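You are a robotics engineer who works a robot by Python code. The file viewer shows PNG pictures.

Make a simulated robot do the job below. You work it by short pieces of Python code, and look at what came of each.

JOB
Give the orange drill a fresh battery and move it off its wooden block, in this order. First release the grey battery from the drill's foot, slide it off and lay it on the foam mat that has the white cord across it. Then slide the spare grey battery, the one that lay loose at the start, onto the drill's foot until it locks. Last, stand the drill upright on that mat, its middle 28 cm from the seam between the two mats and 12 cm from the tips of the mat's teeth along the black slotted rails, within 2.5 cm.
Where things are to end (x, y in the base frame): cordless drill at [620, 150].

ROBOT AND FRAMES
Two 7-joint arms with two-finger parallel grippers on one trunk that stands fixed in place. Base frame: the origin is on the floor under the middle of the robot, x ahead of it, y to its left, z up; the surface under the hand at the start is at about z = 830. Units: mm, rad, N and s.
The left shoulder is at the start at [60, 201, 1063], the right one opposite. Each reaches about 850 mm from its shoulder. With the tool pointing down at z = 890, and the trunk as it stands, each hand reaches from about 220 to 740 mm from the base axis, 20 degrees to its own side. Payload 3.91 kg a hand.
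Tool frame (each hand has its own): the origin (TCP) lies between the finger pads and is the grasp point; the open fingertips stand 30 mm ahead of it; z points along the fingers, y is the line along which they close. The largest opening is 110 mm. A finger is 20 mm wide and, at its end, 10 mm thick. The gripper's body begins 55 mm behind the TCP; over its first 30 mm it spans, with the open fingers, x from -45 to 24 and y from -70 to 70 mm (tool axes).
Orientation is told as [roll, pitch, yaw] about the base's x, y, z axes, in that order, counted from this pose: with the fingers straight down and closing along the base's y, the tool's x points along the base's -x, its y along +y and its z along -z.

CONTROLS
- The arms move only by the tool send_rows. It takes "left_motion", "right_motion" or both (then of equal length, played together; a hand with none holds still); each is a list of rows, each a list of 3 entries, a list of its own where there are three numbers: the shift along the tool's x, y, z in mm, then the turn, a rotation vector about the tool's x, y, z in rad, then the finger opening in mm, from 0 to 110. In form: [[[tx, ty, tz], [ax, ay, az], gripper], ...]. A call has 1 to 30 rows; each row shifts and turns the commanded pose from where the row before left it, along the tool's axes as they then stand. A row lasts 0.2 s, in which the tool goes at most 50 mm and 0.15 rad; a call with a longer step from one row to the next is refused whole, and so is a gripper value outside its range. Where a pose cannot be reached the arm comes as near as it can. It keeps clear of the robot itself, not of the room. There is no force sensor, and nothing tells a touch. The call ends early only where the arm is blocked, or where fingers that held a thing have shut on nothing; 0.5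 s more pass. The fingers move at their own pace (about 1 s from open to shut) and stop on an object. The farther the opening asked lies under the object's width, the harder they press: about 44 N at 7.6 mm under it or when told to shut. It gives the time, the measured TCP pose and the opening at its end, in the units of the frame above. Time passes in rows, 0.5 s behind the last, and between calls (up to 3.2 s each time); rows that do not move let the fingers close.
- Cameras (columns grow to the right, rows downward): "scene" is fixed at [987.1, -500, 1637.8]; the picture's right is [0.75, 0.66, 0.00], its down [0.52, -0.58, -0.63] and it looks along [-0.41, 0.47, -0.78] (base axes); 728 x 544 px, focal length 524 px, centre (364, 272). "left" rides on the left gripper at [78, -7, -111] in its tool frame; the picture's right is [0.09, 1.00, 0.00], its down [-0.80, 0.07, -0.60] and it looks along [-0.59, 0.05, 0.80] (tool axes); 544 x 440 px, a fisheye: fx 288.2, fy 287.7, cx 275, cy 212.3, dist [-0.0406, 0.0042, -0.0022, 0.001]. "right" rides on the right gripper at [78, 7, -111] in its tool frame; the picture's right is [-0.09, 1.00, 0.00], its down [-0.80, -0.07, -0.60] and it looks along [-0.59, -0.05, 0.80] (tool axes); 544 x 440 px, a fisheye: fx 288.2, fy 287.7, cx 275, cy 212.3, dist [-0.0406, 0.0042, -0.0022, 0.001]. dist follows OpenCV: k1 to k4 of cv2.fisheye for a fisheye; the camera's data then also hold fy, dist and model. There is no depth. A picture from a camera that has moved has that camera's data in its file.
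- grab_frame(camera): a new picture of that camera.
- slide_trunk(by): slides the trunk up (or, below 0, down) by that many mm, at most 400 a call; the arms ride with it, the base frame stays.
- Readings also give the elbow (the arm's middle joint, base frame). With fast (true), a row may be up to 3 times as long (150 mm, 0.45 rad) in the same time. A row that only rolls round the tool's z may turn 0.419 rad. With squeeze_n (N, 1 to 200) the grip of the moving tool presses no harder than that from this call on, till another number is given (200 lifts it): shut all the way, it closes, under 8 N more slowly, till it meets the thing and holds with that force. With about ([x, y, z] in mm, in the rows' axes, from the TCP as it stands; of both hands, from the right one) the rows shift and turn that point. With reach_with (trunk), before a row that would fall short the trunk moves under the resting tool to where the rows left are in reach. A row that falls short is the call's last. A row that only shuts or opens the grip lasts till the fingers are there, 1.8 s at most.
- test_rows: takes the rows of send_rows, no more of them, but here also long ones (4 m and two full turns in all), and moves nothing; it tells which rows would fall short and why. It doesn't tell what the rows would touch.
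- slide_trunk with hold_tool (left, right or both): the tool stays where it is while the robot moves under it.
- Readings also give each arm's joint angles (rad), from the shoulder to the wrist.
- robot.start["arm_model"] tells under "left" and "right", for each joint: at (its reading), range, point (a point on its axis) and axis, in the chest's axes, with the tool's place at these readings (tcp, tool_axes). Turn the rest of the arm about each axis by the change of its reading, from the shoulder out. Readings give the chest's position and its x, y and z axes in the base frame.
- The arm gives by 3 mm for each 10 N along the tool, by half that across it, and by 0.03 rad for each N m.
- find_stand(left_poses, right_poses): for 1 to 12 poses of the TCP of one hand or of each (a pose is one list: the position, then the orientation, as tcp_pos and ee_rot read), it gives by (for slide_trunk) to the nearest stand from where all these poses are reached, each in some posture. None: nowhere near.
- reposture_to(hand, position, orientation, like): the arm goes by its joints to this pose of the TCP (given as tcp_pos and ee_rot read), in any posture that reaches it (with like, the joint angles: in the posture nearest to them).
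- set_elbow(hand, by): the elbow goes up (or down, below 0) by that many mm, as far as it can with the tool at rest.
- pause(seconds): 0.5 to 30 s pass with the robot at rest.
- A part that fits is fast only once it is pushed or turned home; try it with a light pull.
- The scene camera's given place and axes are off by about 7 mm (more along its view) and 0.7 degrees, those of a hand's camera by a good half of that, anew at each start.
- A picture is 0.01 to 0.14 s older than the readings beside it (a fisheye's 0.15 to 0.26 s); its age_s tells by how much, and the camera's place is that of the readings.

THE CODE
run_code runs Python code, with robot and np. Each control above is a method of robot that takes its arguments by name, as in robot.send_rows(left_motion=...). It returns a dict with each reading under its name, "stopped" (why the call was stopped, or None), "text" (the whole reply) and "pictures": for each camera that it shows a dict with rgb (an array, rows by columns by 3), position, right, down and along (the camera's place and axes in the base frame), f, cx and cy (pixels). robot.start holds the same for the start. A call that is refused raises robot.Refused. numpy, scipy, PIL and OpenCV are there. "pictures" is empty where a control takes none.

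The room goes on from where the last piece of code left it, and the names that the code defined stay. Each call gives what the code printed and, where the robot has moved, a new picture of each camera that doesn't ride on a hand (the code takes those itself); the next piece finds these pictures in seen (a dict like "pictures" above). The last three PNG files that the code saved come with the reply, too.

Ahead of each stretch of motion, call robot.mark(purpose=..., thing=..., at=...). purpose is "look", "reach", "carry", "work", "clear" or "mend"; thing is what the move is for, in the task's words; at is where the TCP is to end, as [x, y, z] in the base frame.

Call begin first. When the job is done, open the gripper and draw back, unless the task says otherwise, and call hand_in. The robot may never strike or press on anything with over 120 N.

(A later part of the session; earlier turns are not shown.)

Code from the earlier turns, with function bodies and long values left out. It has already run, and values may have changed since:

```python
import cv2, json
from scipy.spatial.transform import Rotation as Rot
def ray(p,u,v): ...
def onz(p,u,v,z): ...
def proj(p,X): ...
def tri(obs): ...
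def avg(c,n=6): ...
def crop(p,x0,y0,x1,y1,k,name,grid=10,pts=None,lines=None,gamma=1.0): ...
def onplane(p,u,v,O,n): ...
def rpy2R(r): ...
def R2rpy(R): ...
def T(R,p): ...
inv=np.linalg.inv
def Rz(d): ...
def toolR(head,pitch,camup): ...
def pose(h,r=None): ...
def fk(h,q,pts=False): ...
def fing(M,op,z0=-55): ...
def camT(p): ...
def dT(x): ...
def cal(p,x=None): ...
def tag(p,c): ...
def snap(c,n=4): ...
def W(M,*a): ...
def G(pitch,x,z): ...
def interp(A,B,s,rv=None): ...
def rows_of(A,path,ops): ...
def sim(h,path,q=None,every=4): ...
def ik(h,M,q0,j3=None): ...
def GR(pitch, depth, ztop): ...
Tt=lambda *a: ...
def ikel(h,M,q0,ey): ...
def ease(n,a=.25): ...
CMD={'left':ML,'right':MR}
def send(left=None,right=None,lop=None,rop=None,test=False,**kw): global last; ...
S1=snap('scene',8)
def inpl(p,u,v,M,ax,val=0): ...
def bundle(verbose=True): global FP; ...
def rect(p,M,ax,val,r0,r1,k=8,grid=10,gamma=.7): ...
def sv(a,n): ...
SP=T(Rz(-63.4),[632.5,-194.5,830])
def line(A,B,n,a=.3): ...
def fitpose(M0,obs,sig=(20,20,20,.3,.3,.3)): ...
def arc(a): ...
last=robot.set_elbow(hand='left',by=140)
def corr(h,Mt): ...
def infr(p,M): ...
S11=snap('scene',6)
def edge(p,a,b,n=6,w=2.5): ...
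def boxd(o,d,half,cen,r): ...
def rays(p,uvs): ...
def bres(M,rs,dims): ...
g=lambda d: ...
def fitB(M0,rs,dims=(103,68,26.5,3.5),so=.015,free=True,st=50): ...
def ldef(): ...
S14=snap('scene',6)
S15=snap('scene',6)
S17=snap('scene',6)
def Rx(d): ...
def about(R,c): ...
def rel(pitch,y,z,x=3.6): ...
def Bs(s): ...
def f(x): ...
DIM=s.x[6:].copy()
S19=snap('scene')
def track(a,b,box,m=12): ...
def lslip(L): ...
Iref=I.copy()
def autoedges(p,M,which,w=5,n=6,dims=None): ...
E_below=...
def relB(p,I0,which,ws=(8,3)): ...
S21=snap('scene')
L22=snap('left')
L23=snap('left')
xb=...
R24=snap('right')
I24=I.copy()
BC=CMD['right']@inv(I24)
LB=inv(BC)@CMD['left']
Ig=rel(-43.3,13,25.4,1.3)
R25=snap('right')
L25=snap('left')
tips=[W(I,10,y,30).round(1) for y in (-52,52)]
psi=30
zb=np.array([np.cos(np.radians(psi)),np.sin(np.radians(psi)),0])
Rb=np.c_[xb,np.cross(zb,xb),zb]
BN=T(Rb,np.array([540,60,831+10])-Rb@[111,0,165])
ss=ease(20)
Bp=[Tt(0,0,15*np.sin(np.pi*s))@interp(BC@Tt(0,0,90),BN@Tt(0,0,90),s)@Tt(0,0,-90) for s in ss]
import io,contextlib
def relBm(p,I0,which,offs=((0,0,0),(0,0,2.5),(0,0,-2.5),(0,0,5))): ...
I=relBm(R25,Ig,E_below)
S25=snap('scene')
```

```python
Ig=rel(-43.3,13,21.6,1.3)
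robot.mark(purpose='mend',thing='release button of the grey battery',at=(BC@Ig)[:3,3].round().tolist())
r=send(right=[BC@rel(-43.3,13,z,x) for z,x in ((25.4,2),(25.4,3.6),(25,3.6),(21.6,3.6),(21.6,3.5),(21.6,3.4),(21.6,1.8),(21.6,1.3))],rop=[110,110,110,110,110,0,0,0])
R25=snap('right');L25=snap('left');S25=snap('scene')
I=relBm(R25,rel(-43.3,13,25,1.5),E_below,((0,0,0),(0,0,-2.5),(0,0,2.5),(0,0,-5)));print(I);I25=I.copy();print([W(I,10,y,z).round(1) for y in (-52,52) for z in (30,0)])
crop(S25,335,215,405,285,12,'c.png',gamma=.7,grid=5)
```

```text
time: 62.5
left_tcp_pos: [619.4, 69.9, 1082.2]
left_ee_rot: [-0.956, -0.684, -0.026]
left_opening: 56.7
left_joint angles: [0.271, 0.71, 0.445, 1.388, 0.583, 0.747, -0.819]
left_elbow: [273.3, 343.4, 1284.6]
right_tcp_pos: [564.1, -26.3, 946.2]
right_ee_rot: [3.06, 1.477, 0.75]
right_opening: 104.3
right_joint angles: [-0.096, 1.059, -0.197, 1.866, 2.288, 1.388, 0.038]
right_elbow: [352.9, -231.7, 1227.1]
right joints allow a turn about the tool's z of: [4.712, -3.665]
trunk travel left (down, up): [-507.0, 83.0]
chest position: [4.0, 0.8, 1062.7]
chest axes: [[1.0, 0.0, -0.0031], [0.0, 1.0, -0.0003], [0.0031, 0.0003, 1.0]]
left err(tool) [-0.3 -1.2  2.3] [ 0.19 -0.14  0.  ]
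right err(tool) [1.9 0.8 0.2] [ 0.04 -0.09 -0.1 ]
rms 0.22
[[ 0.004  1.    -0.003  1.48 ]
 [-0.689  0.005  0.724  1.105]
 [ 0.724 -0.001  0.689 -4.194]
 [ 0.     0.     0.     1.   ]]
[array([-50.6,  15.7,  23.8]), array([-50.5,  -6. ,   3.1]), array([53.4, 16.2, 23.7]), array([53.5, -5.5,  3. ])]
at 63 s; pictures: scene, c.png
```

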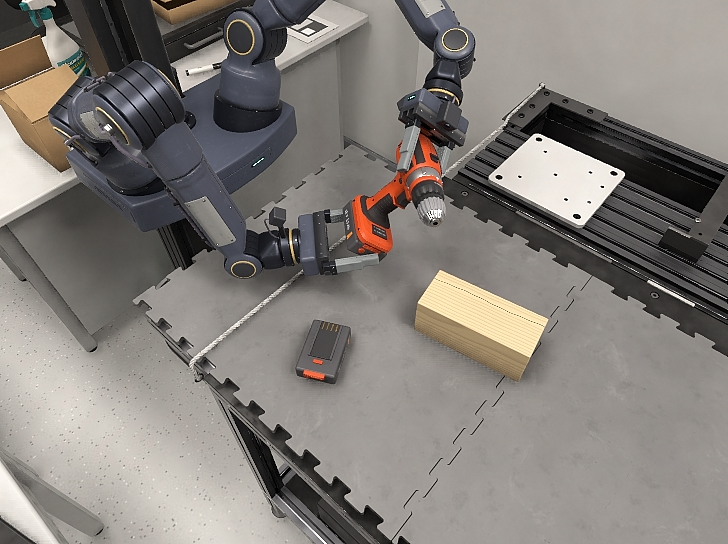

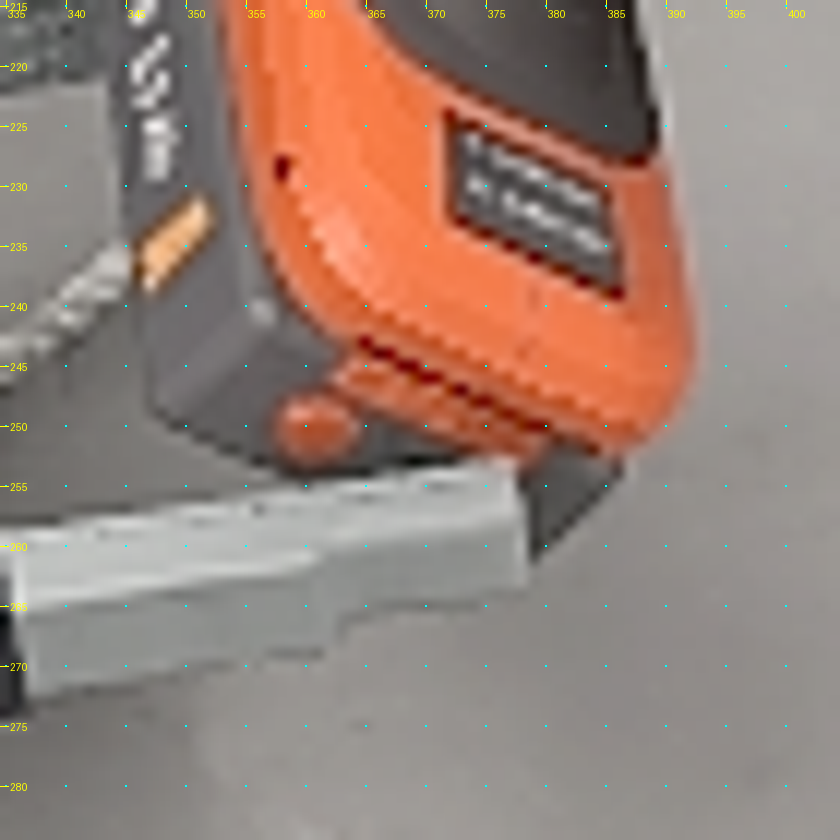

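```python
robot.mark(purpose='carry',thing='orange drill',at=(BN@LB)[:3,3].round().tolist())
r=send([b@LB for b in Bp],[b@Ig for b in Bp])
R26=snap('right');L26=snap('left');S26=snap('scene')
I=relBm(R26,I25,E_below,((0,0,0),(0,0,-2.5),(0,0,2.5),(0,0,-5)));print(I);I26=I.copy();print([W(I,10,y,z).round(1) for y in (-52,52) for z in (30,0)])
print('chuck tip',W(pose('right')@inv(I),111,0,165),W(pose('left')@inv(LB),111,0,165))
sv(np.hstack([(255*(x['rgb']/255.)**.7).astype(np.uint8) for x in (L26,R26)]),'a.png');crop(S26,240,90,480,300,5,'b.png',gamma=.8,grid=20)
```

```text
time: 66.9
left_tcp_pos: [543.6, 58.6, 975.5]
left_ee_rot: [-0.008, 0.638, 0.533]
left_opening: 56.7
left_joint angles: [-0.225, 1.096, -0.141, 0.826, 0.209, 1.751, 0.742]
left_elbow: [354.3, 190.6, 1231.8]
right_tcp_pos: [393.2, -29.0, 952.0]
right_ee_rot: [-1.576, 0.006, 2.9]
right_opening: 104.3
right_joint angles: [0.106, 0.885, -0.127, 2.173, 1.618, 1.33, 1.571]
right_elbow: [319.9, -301.8, 1251.4]
left joints allow a turn about the tool's z of: [4.189, -2.443]
right joints allow a turn about the tool's z of: [1.396, -4.538]
trunk travel left (down, up): [-507.0, 83.0]
chest position: [3.6, -0.7, 1063.6]
chest axes: [[1.0, 0.0, -0.003], [0.0, 1.0, 0.0003], [0.003, -0.0003, 1.0]]
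left err(tool) [ 2.6 -3.   1.5] [-0.28  0.31  0.43]
right err(tool) [ 0.9 -1.3 -1.5] [ 0.3   0.54 -0.35]
rms 0.18
[[ 0.009  1.    -0.006  0.581]
 [-0.686  0.01   0.728 -0.583]
 [ 0.728 -0.002  0.686 -4.711]
 [ 0.     0.     0.     1.   ]]
[array([-51.5,  13.8,  23.3]), array([-51.3,  -8. ,   2.7]), array([52.5, 14.9, 23. ]), array([52.7, -6.9,  2.4])]
chuck tip [542.264  54.488 843.353] [538.434  55.485 841.315]
at 67 s; pictures: scene, a.png, b.png
```

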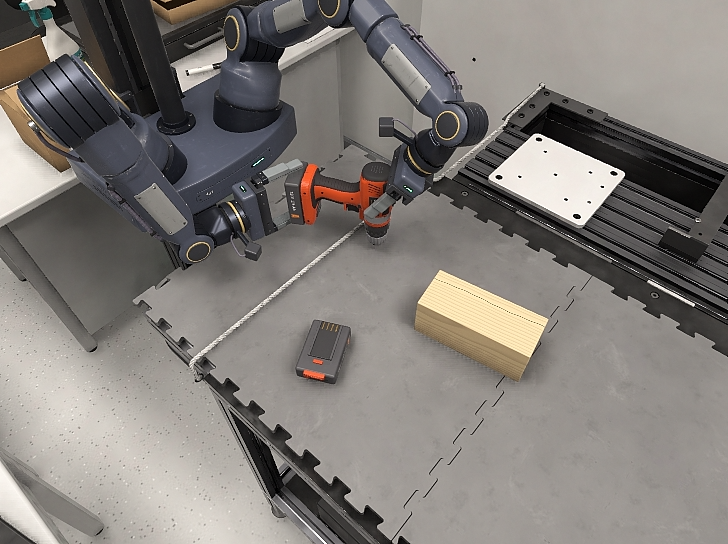

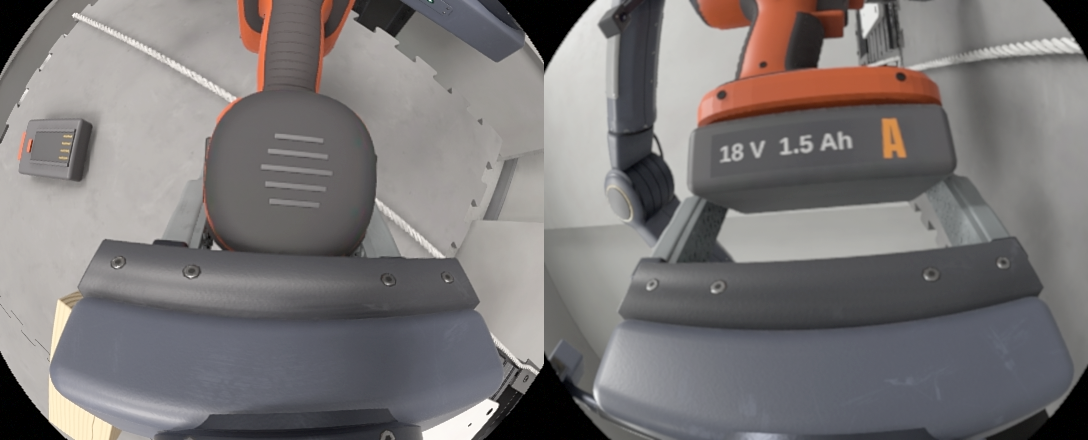

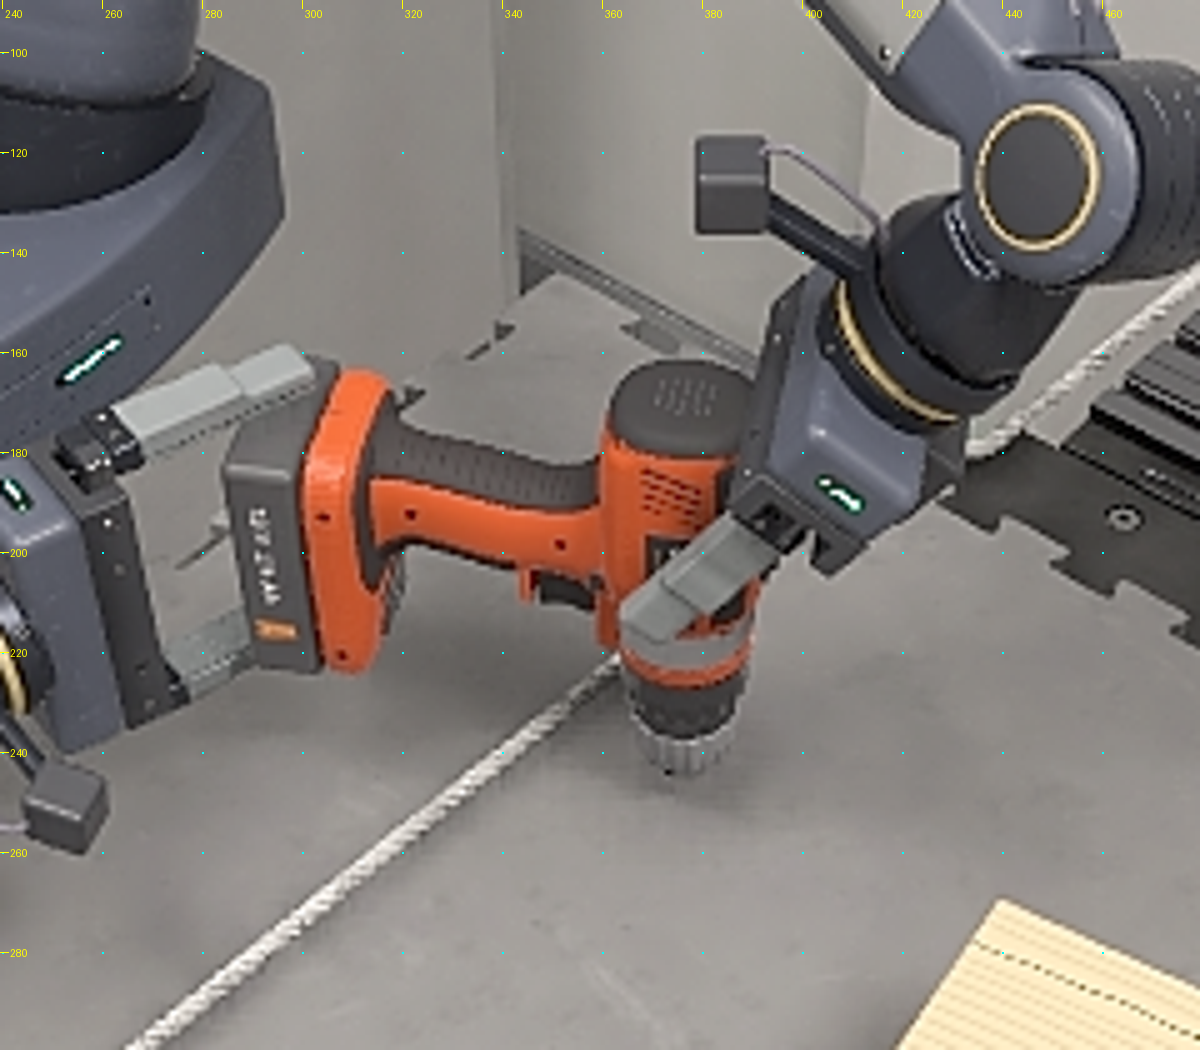

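```python
LN,RN=CMD['left'].copy(),CMD['right'].copy();q26={h:np.array(last[h+'_joint angles']) for h in CMD}
robot.mark(purpose='carry',thing='orange drill',at=(LN[:3,3]-[0,0,15]).round().tolist())
r=send([Tt(0,0,-d)@LN for d in (3,8,12,14,15.5)],[Tt(0,0,-d)@RN for d in (3,8,11,12,12.5)])
for h in CMD: print(h,'moved',(fk(h,last[h+'_joint angles'])-fk(h,q26[h]))[:3,3].round(1))
R27=snap('right');L27=snap('left');S27=snap('scene')
print('scene shift motor',track(S26,S27,(365,222,390,243),10),'foot',track(S26,S27,(288,185,312,222),10),'per mm',(proj(cal(S26),[[540,55,860]])-proj(cal(S26),[[540,55,861]])).round(3),(proj(cal(S26),[[430,-40,950]])-proj(cal(S26),[[430,-40,951]])).round(3))
print(track(L26,L27,(255,128,338,212),10),track(R26,R27,(170,135,240,170),8))
crop(S27,240,90,480,300,5,'b.png',gamma=.8,grid=20)
```

```text
time: 68.3
left_tcp_pos: [544.9, 60.4, 962.3]
left_ee_rot: [-0.011, 0.642, 0.533]
left_opening: 56.7
left_joint angles: [-0.215, 1.114, -0.141, 0.838, 0.208, 1.724, 0.728]
left_elbow: [356.5, 190.7, 1224.0]
right_tcp_pos: [392.2, -29.4, 939.4]
right_ee_rot: [-1.566, -0.002, 2.899]
right_opening: 104.3
right_joint angles: [0.115, 0.923, -0.129, 2.157, 1.616, 1.328, 1.553]
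right_elbow: [327.5, -300.0, 1244.4]
left joints allow a turn about the tool's z of: [4.014, -2.443]
right joints allow a turn about the tool's z of: [1.396, -4.538]
trunk travel left (down, up): [-507.0, 83.0]
chest position: [3.6, -0.6, 1063.7]
chest axes: [[1.0, 0.0, -0.003], [0.0, 1.0, 0.0002], [0.003, -0.0002, 1.0]]
left err(tool) [ 2.3 -2.2 -1.5] [-0.11  0.54  0.43]
right err(tool) [ 0.  -1.2 -2.1] [-0.27  0.6   0.12]
left moved [  0.1   0.7 -15. ]
right moved [  0.1   0.4 -12.7]
scene shift motor (-0.625, 4.875, 0.91) foot (0.875, 5.0, 0.94) per mm [[-0.008  0.339]] [[0.052 0.389]]
(-0.25, 0.375, 0.98) (0.0, 0.0, 1.0)
at 68 s; pictures: scene, b.png
```

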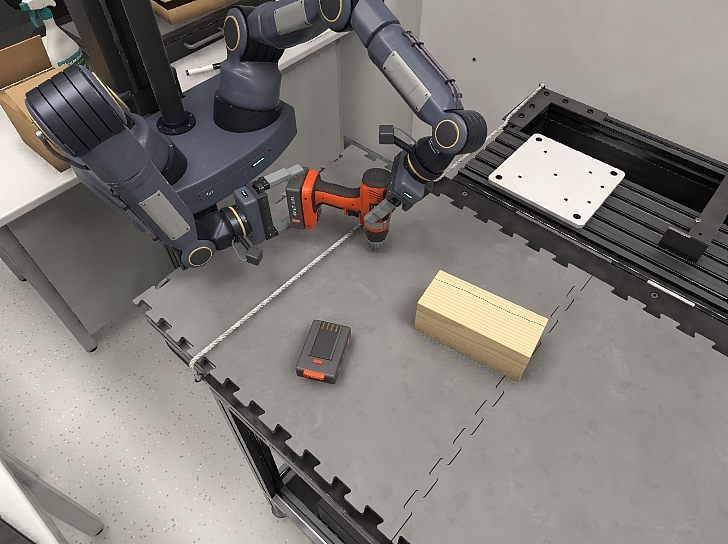

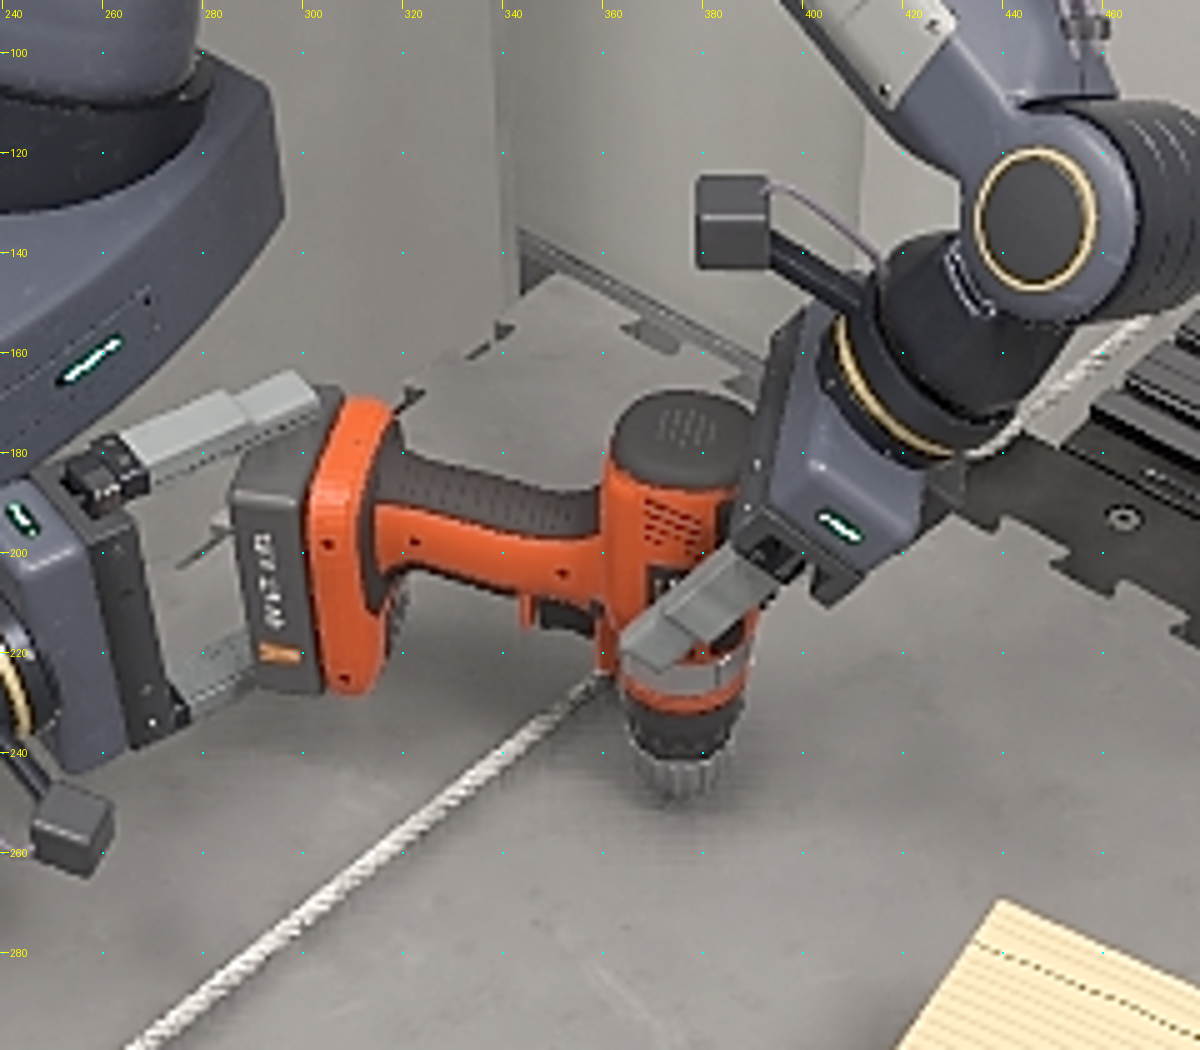

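```python
def moved(q0):
    for h in CMD:
        a,b=fk(h,last[h+'_joint angles']),fk(h,q0[h]);print(h,'moved',(a-b)[:3,3].round(1),'rot(batt)',np.degrees(Rb.T@Rot.from_matrix(a[:3,:3]@b[:3,:3].T).as_rotvec()).round(2))
q27={h:np.array(last[h+'_joint angles']) for h in CMD}
r=send([Tt(0,0,-d)@LN for d in (18,20.5)],[Tt(0,0,-d)@RN for d in (15,17.5)])
moved(q27)
R28=snap('right');L28=snap('left');S28=snap('scene')
print('scene shift motor',track(S27,S28,(365,227,390,248),10),'foot',track(S27,S28,(288,190,312,227),10))
print(track(L27,L28,(255,128,338,212),10),track(R27,R28,(170,135,240,170),8))
```

```text
time: 69.0
left_tcp_pos: [542.7, 59.6, 962.0]
left_ee_rot: [-0.004, 0.639, 0.534]
left_opening: 56.7
left_joint angles: [-0.218, 1.121, -0.141, 0.833, 0.206, 1.726, 0.73]
left_elbow: [355.3, 189.9, 1225.8]
right_tcp_pos: [391.4, -29.1, 936.0]
right_ee_rot: [-1.579, 0.008, 2.895]
right_opening: 104.3
right_joint angles: [0.126, 0.944, -0.126, 2.15, 1.618, 1.34, 1.532]
right_elbow: [329.4, -298.8, 1239.0]
left joints allow a turn about the tool's z of: [4.014, -2.443]
right joints allow a turn about the tool's z of: [1.396, -4.538]
trunk travel left (down, up): [-507.0, 83.0]
chest position: [1.6, -0.6, 1063.8]
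chest axes: [[1.0, -0.0001, -0.0013], [0.0001, 1.0, 0.0006], [0.0013, -0.0006, 1.0]]
left err(tool) [ 6.9 -1.7 -4. ] [-0.48  0.36  0.39]
right err(tool) [-0.8 -2.8 -2. ] [ 0.47  0.83 -0.46]
left moved [-0.2 -1.9 -1.8] rot(batt) [0.22 0.02 0.26]
right moved [ 0.4 -0.5 -4.1] rot(batt) [ 0.32 -0.64  0.31]
scene shift motor (-0.25, 0.0, 0.94) foot (-0.875, 0.625, 0.89)
(0.25, -0.25, 0.99) (0.0, 0.0, 1.0)
at 69 s; pictures: scene
```

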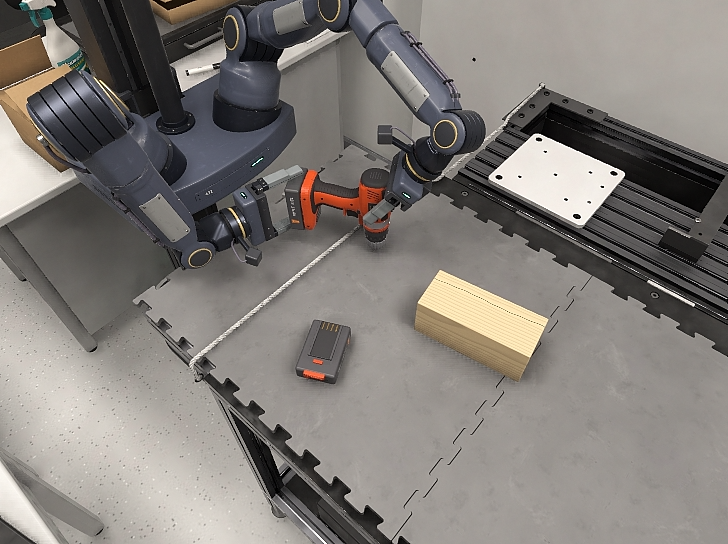

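```python
L28c,R28c=CMD['left'].copy(),CMD['right'].copy()
robot.mark(purpose='work',thing='grey battery on the drill',at=(R28c[:3,3]-[0,0,9]).round().tolist())
r=send([Tt(*(zb*5*s+[0,0,1.*s]))@L28c for s in (.3,.7,1)],[Tt(0,0,-9*s)@R28c for s in (.3,.7,1)])
moved(q27)
R29=snap('right');L29=snap('left');S29=snap('scene')
print('scene shift motor',track(S27,S29,(365,227,390,248),10),'foot',track(S27,S29,(288,190,312,227),10))
print(track(L27,L29,(255,128,338,212),10),track(R27,R29,(170,135,240,170),8),'screw',track(R27,R29,(345,66,368,88),40))
sv(np.hstack([(255*(x['rgb']/255.)**.7).astype(np.uint8) for x in (L29,R29)]),'a.png');crop(S29,240,90,480,300,5,'b.png',gamma=.8,grid=20)
```

```text
time: 70.0
left_tcp_pos: [542.6, 58.1, 962.3]
left_ee_rot: [-0.003, 0.645, 0.532]
left_opening: 56.7
left_joint angles: [-0.215, 1.131, -0.14, 0.815, 0.208, 1.742, 0.73]
left_elbow: [359.7, 189.6, 1223.7]
right_tcp_pos: [391.3, -28.9, 930.0]
right_ee_rot: [-1.601, 0.026, 2.893]
right_opening: 104.3
right_joint angles: [0.136, 0.974, -0.12, 2.135, 1.618, 1.358, 1.499]
right_elbow: [338.7, -300.2, 1229.2]
left joints allow a turn about the tool's z of: [4.014, -2.443]
right joints allow a turn about the tool's z of: [1.396, -4.538]
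trunk travel left (down, up): [-507.0, 83.0]
chest position: [0.3, -0.3, 1061.9]
chest axes: [[1.0, -0.0002, 0.0001], [0.0002, 1.0, 0.0011], [-0.0001, -0.0011, 1.0]]
left err(tool) [11.2 -2.9  0.1] [-0.6   0.71  0.48]
right err(tool) [-1.  -5.8 -1.8] [ 1.72  0.92 -1.5 ]
left moved [ 0.8 -1.7 -1.7] rot(batt) [0.39 0.47 0.38]
right moved [ 1.3  0.7 -8.7] rot(batt) [ 0.38 -2.12  0.46]
scene shift motor (0.625, 0.25, 0.9) foot (-0.75, 2.25, 0.75)
(0.5, -6.75, 0.95) (-0.125, 0.0, 1.0) screw (-0.75, 0.25, 0.99)
at 70 s; pictures: scene, a.png, b.png
```

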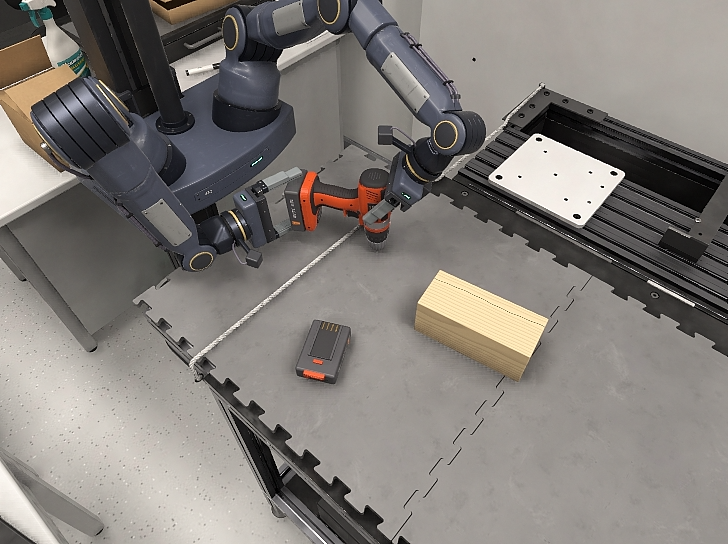

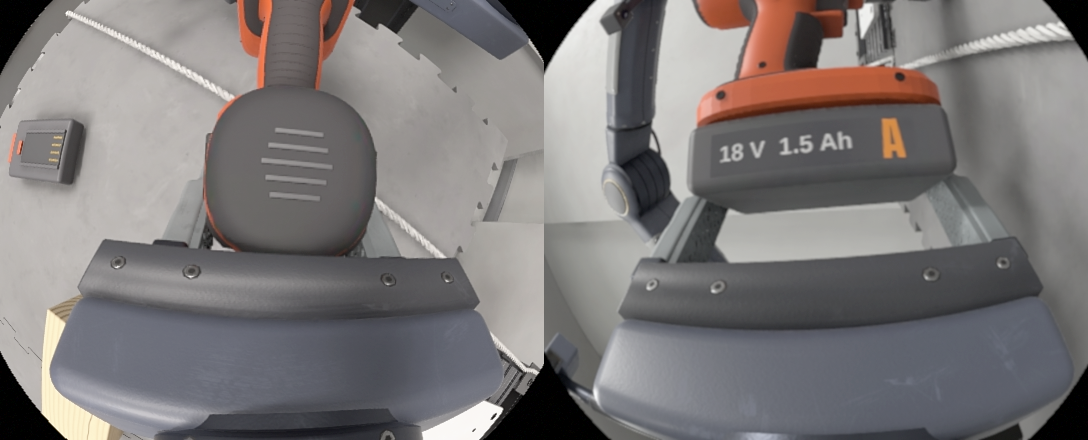

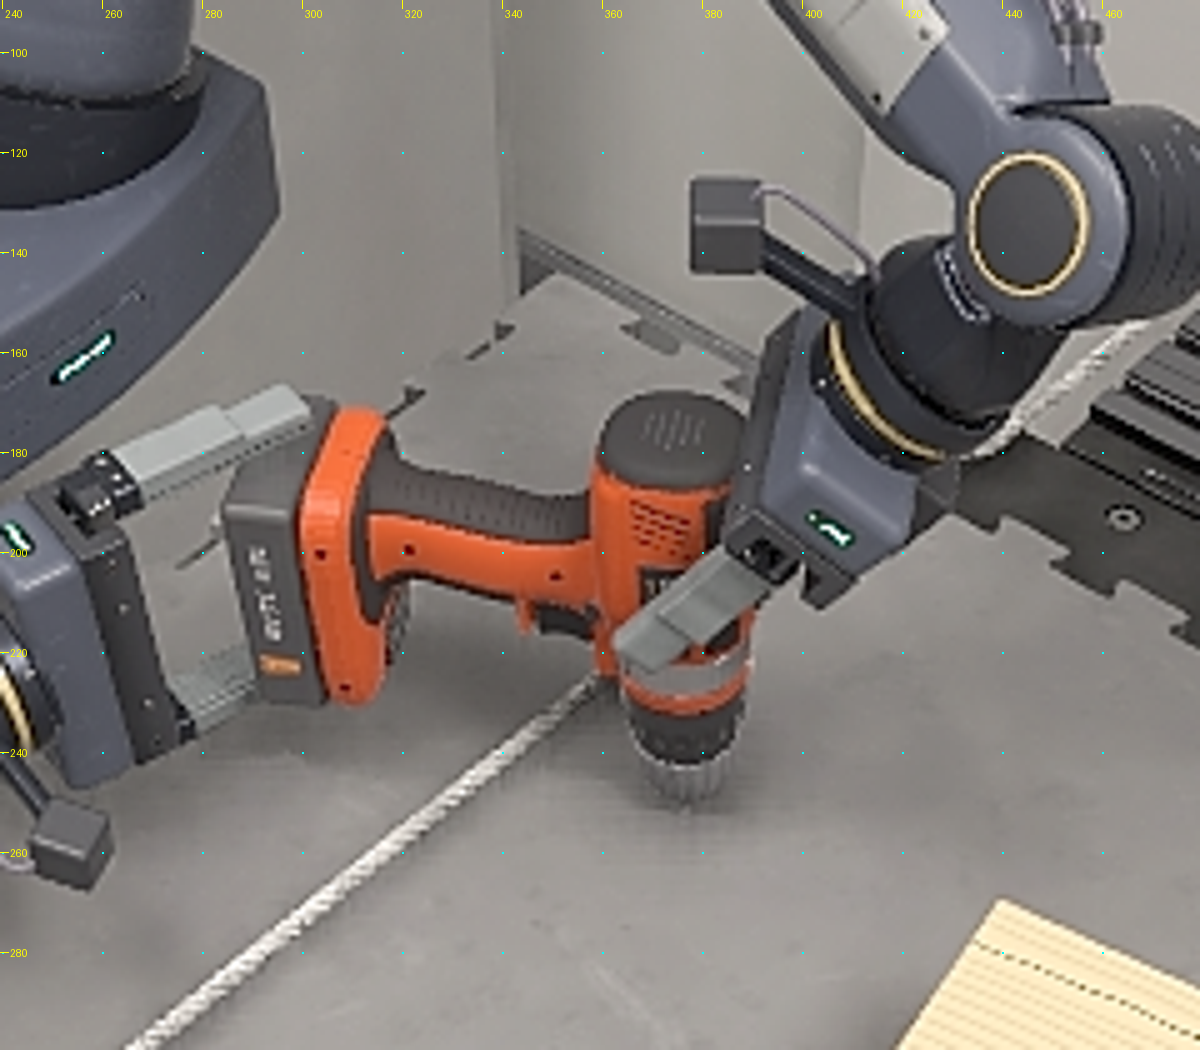

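```python
def big(p,x0,y0,x1,y1,k,g=.7): return cv2.resize((255*(p['rgb'][y0:y1,x0:x1]/255.)**g).astype(np.uint8),None,fx=k,fy=k,interpolation=cv2.INTER_LANCZOS4)
sv(np.vstack([np.hstack([big(p,343,250,389,272,16) for p in ps]) for ps in ((S11,S14),(S17,S15))]+[np.hstack([big(S21,344,235,390,261,16),big(S19,344,235,390,261,16)])]),'a.png')
for n,p in (('S14',S14),('S17',S17),('S15',S15)):
    a=p['rgb'][253:267,368:375].astype(float).mean(1);print(n,(a[:,0]-a[:,2]).round(0),a[:,0].round(0))
sv(np.vstack([rect(p,SP,2,28,(-60,70),(-45,45),6) for p in (L26,L29)]),'b.png')
sv(np.hstack([big(S1,290,352,342,388,14),big(L26,10,110,62,182,7)]),'c.png')
for n,p in (('25',R25),('26',R26),('27',R27),('28',R28),('29',R29)): print(n,track(R27,p,(170,135,240,170),8),track(R27,p,(332,112,368,162),8),'screws',track(R27,p,(168,85,190,106),8),track(R27,p,(345,66,368,88),8))
```

```text
S14 [184. 180. 164. 140. 120. 111. 114. 122. 111.  71.  29.   8.   4.   4.] [225. 231. 205. 165. 143. 127. 153. 168. 165. 110.  46.  50.  44.  57.]
S17 [185. 177. 158. 137. 122. 115. 120. 125. 107.  61.  22.   6.   4.   5.] [227. 232. 186. 167. 143. 135. 161. 164. 175.  80.  47.  50.  41.  81.]
S15 [184. 172. 148. 128. 117. 107.  81.  38.   6.  -2.  -4.  -1.   3.   5.] [228. 232. 160. 163. 148. 137. 126.  61.  65. 218. 144.  24.  43.  98.]
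25 (0.0, 0.0, 0.89) (-0.375, -1.25, 0.84) screws (-0.875, 1.125, 0.81) (-0.5, 3.375, 0.78)
26 (0.0, 0.0, 1.0) (0.0, 0.0, 1.0) screws (0.0, 0.0, 1.0) (0.375, 0.375, 0.89)
27 (0.0, 0.0, 1.0) (0.0, 0.0, 1.0) screws (0.0, 0.0, 1.0) (0.0, 0.0, 1.0)
28 (0.0, 0.0, 1.0) (0.0, 0.0, 1.0) screws (0.0, 0.0, 1.0) (-0.375, 0.0, 0.99)
29 (-0.125, 0.0, 1.0) (-0.125, 0.0, 1.0) screws (-0.875, 0.25, 1.0) (-0.75, 0.25, 0.99)
at 70 s; pictures: a.png, b.png, c.png
```

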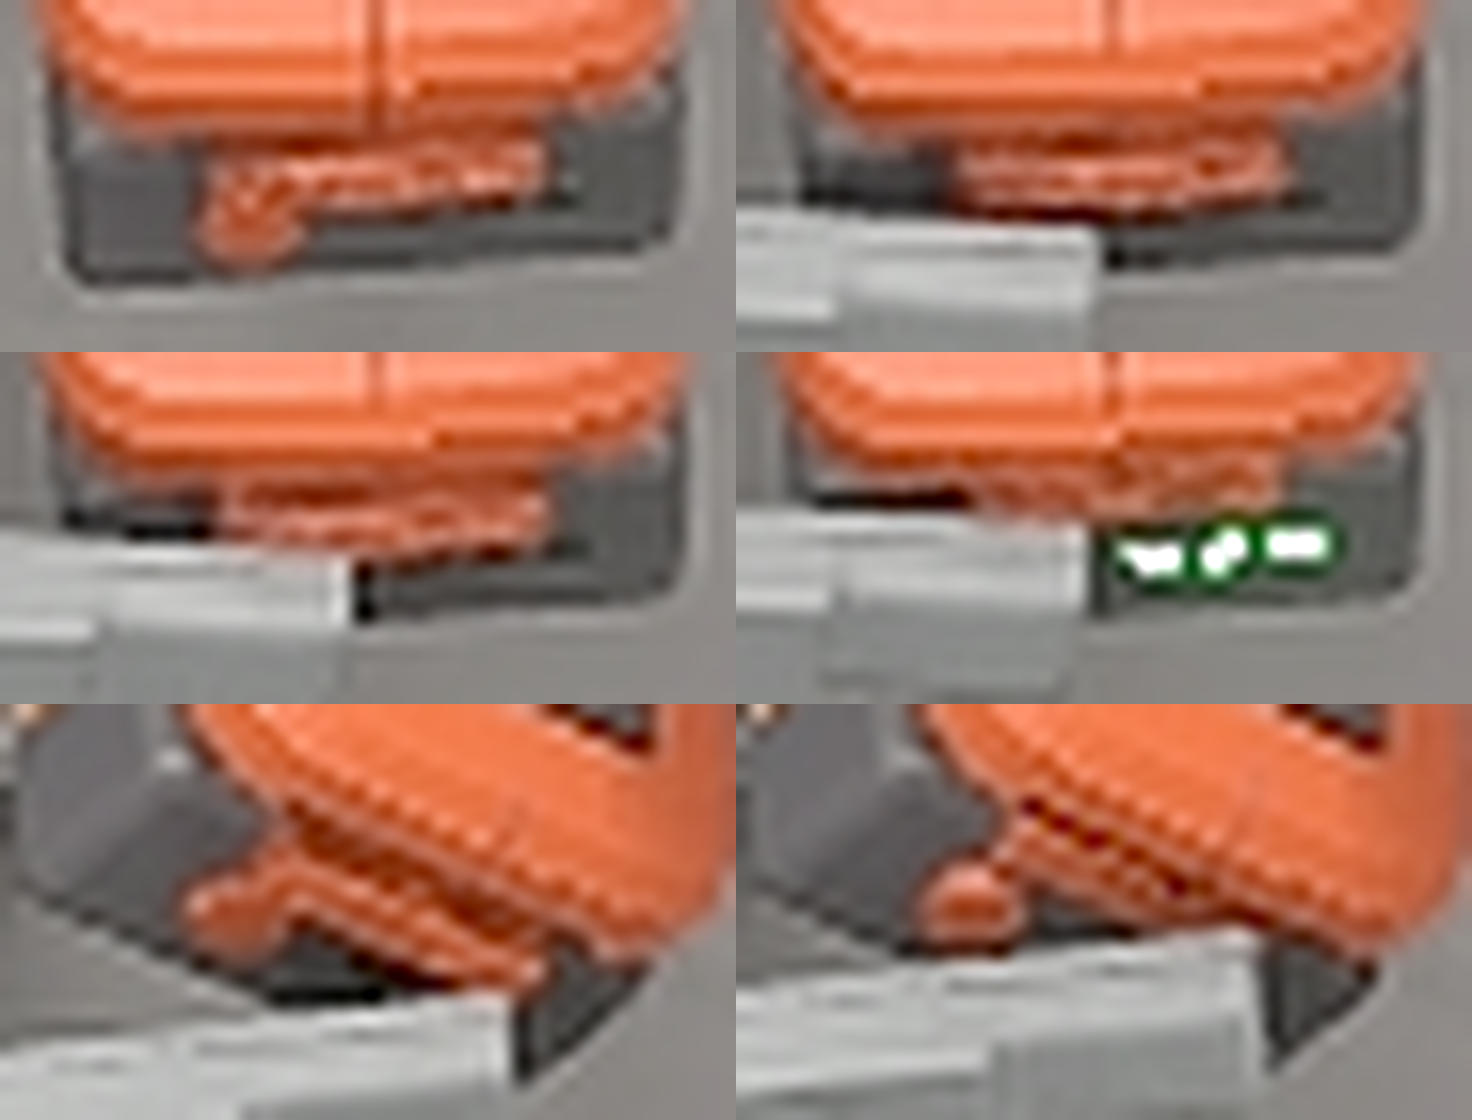

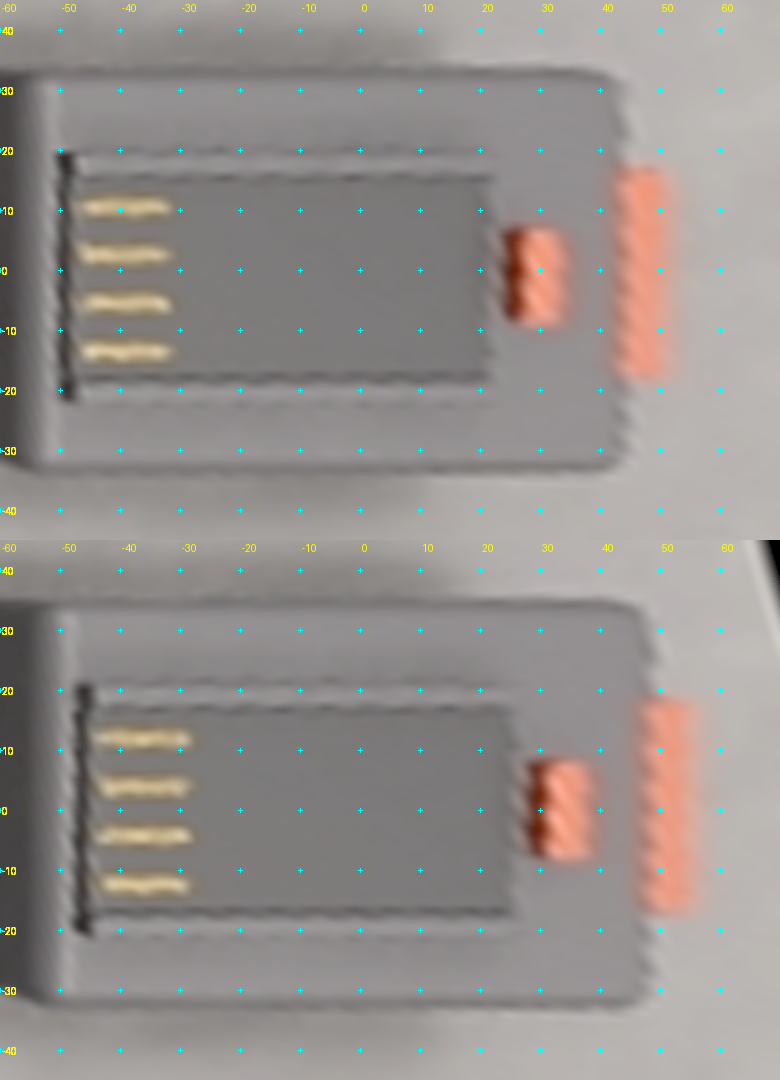

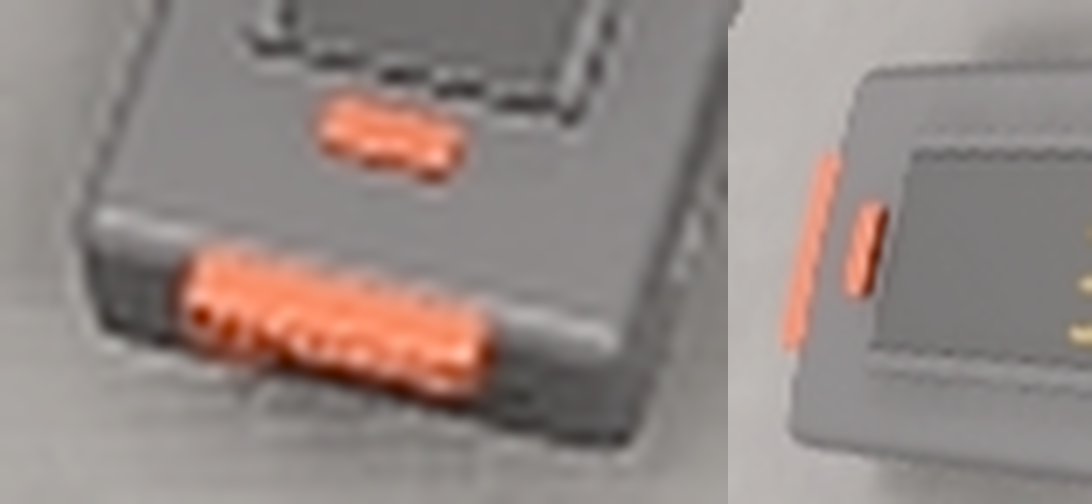

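```python
L29c,R29c=CMD['left'].copy(),CMD['right'].copy()
r=send([Tt(*(zb*4*s+[0,0,-1.5*s]))@L29c for s in (.5,1)],[Tt(0,0,-4*s)@R29c for s in (.5,1)])
moved(q27)
R30=snap('right');L30=snap('left');S30=snap('scene')
print('scene shift motor',track(S27,S30,(365,227,390,248),10),'foot',track(S27,S30,(303,190,325,227),10))
print(track(L27,L30,(255,128,338,212),16),track(R27,R30,(170,135,240,170),8),track(R27,R30,(332,112,368,162),8),'screw',track(R27,R30,(345,66,368,88),40))
sv(np.hstack([(255*(x['rgb']/255.)**.7).astype(np.uint8) for x in (L30,R30)]),'a.png');crop(S30,240,90,480,300,5,'b.png',gamma=.8,grid=20)
```

```text
time: 71.2
left_tcp_pos: [554.0, 64.8, 961.9]
left_ee_rot: [-0.011, 0.641, 0.539]
left_opening: 56.7
left_joint angles: [-0.199, 1.148, -0.141, 0.764, 0.209, 1.763, 0.73]
left_elbow: [360.7, 191.9, 1215.8]
right_tcp_pos: [393.0, -27.9, 920.8]
right_ee_rot: [-1.57, 0.0, 2.909]
right_opening: 104.5
right_joint angles: [0.133, 0.986, -0.131, 2.126, 1.604, 1.337, 1.527]
right_elbow: [338.5, -300.0, 1221.9]
left joints allow a turn about the tool's z of: [4.014, -2.443]
right joints allow a turn about the tool's z of: [1.396, -4.538]
trunk travel left (down, up): [-507.0, 83.0]
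chest position: [2.7, 0.6, 1062.6]
chest axes: [[1.0, 0.0, -0.0021], [0.0, 1.0, 0.0003], [0.0021, -0.0003, 1.0]]
left err(tool) [ 4.4 -3.  -6.3] [0.1  0.48 0.15]
right err(tool) [ 0.4 -0.6 -0.5] [-0.05  0.03  0.  ]
left moved [10.3  4.6 -0.5] rot(batt) [-0.33  0.11  0.01]
right moved [ -0.6   0.3 -18.6] rot(batt) [-0.44  0.22  0.28]
scene shift motor (3.375, 1.0, 0.9) foot (5.0, -0.875, 0.78)
(-1.625, 10.625, 0.95) (0.0, -0.375, 1.0) (-0.125, -1.25, 1.0) screw (36.75, -21.75, 0.8)
at 71 s; pictures: scene, a.png, b.png
```

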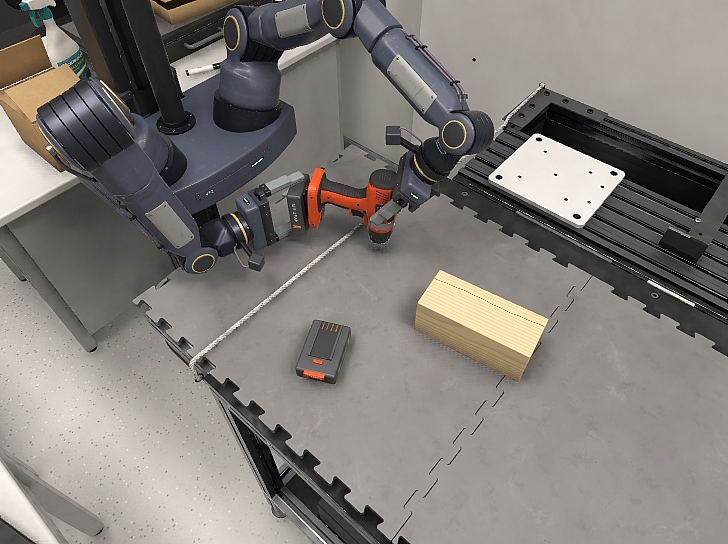

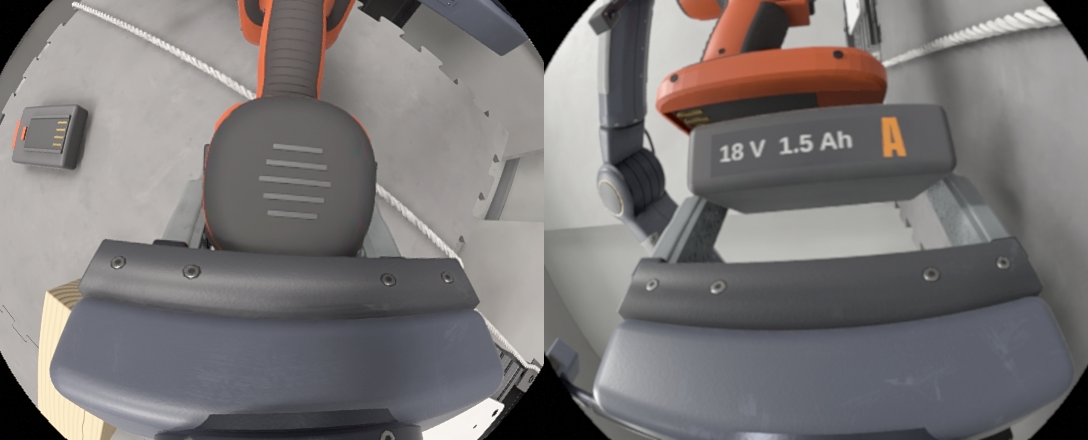

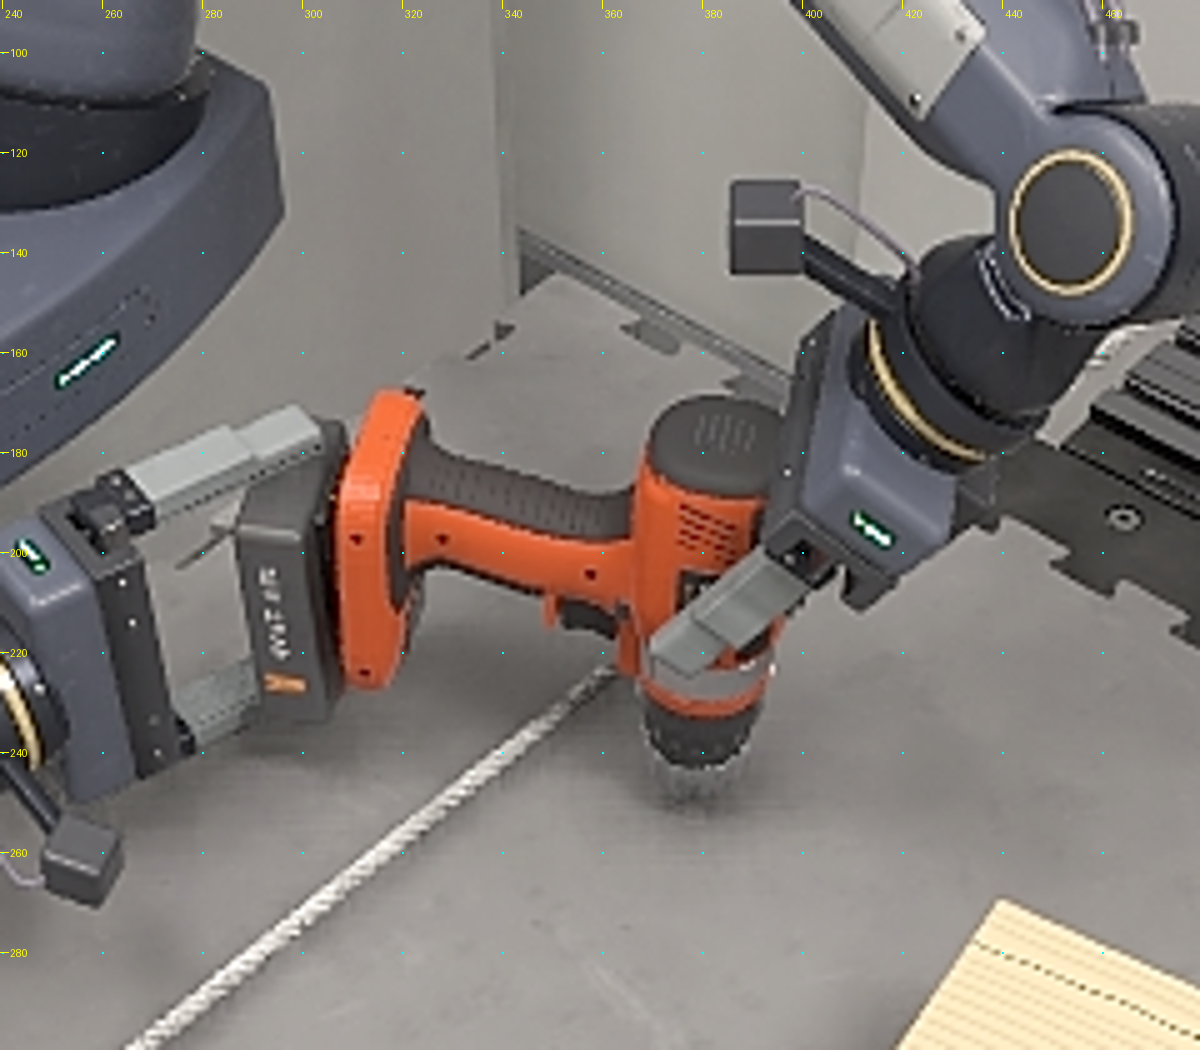

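```python
crop(R30,100,30,420,150,5,'a.png',gamma=.5,grid=20)
I30=relBm(R30,I26,E_below[:5],((0,0,0),(0,0,-1.5)));print(I30)
def hd(d): return np.array([np.cos(np.radians(d)),np.sin(np.radians(d)),0])
def OLDp(h,x,y,z=860): return T(np.c_[hd(h+90),hd(h),[0,0,-1]],[x,y,z])
def reld(pitch,depth,zlow,x=0):
    R=toolR(90,pitch,False);c=np.array([x,-34.5+depth,zlow+20*np.cos(np.radians(pitch))]);return T(R,c-R@[-10,0,30])
DW=T(Rz(-50),[575,-30,920])
ks=[OLDp(40,555,-40)@I30,OLDp(55,555,-40)@I30,SP@reld(36,13,1.5),DW@Tt(110,0,0)@reld(36,13,1.5),DW@reld(36,13,1.5)]
for ey in (-200,-280,-360):
    print(ey)
    for M in ks:
        q=ikel('right',M,[0,.9,-.1,1.9,2,.6,3.2],ey);print(q.round(2),fk('right',q,True)[1][3].round())
```

```text
rms 0.08
[[ 0.016  1.    -0.003  1.235]
 [-0.691  0.013  0.722 -1.135]
 [ 0.722 -0.009  0.692 -3.548]
 [ 0.     0.     0.     1.   ]]
-200
[-0.29  0.91 -0.23  1.86  2.34  0.36  3.41] [ 316. -200. 1284.]
[-0.28  0.93 -0.32  1.77  1.68  0.51  3.85] [ 322. -200. 1278.]
[-0.24  1.   -0.73  1.83  2.18  0.86  3.71] [ 337. -200. 1258.]
[-0.36  0.81 -0.67  1.73  1.74  0.74  4.03] [ 291. -200. 1311.]
[-0.46  0.7  -0.46  2.01  2.14  0.53  3.63] [ 257. -200. 1339.]
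-280
[0.03 0.9  0.18 1.86 2.99 0.23 2.55] [ 326. -280. 1257.]
[0.03 0.9  0.1  1.77 1.5  0.24 3.83] [ 326. -280. 1257.]
[ 0.02  0.87 -0.37  1.83  2.16  0.64  3.49] [ 319. -280. 1266.]
[-0.04  0.71 -0.22  1.73  1.57  0.48  3.99] [ 281. -280. 1307.]
[-0.07  0.64  0.02  2.01  2.37  0.32  3.23] [ 264. -280. 1321.]
-360
[0.37 1.02 0.64 1.86 3.92 0.35 1.36] [ 330. -360. 1191.]
[ 0.37  1.    0.56  1.77  1.97 -0.09  3.13] [ 326. -360. 1200.]
[0.35 0.83 0.07 1.83 2.26 0.41 3.16] [ 296. -360. 1247.]
[0.35 0.72 0.32 1.73 1.21 0.2  4.14] [ 271. -360. 1275.]
[0.35 0.72 0.55 2.01 3.31 0.22 2.09] [ 272. -360. 1274.]
at 71 s; pictures: a.png
```

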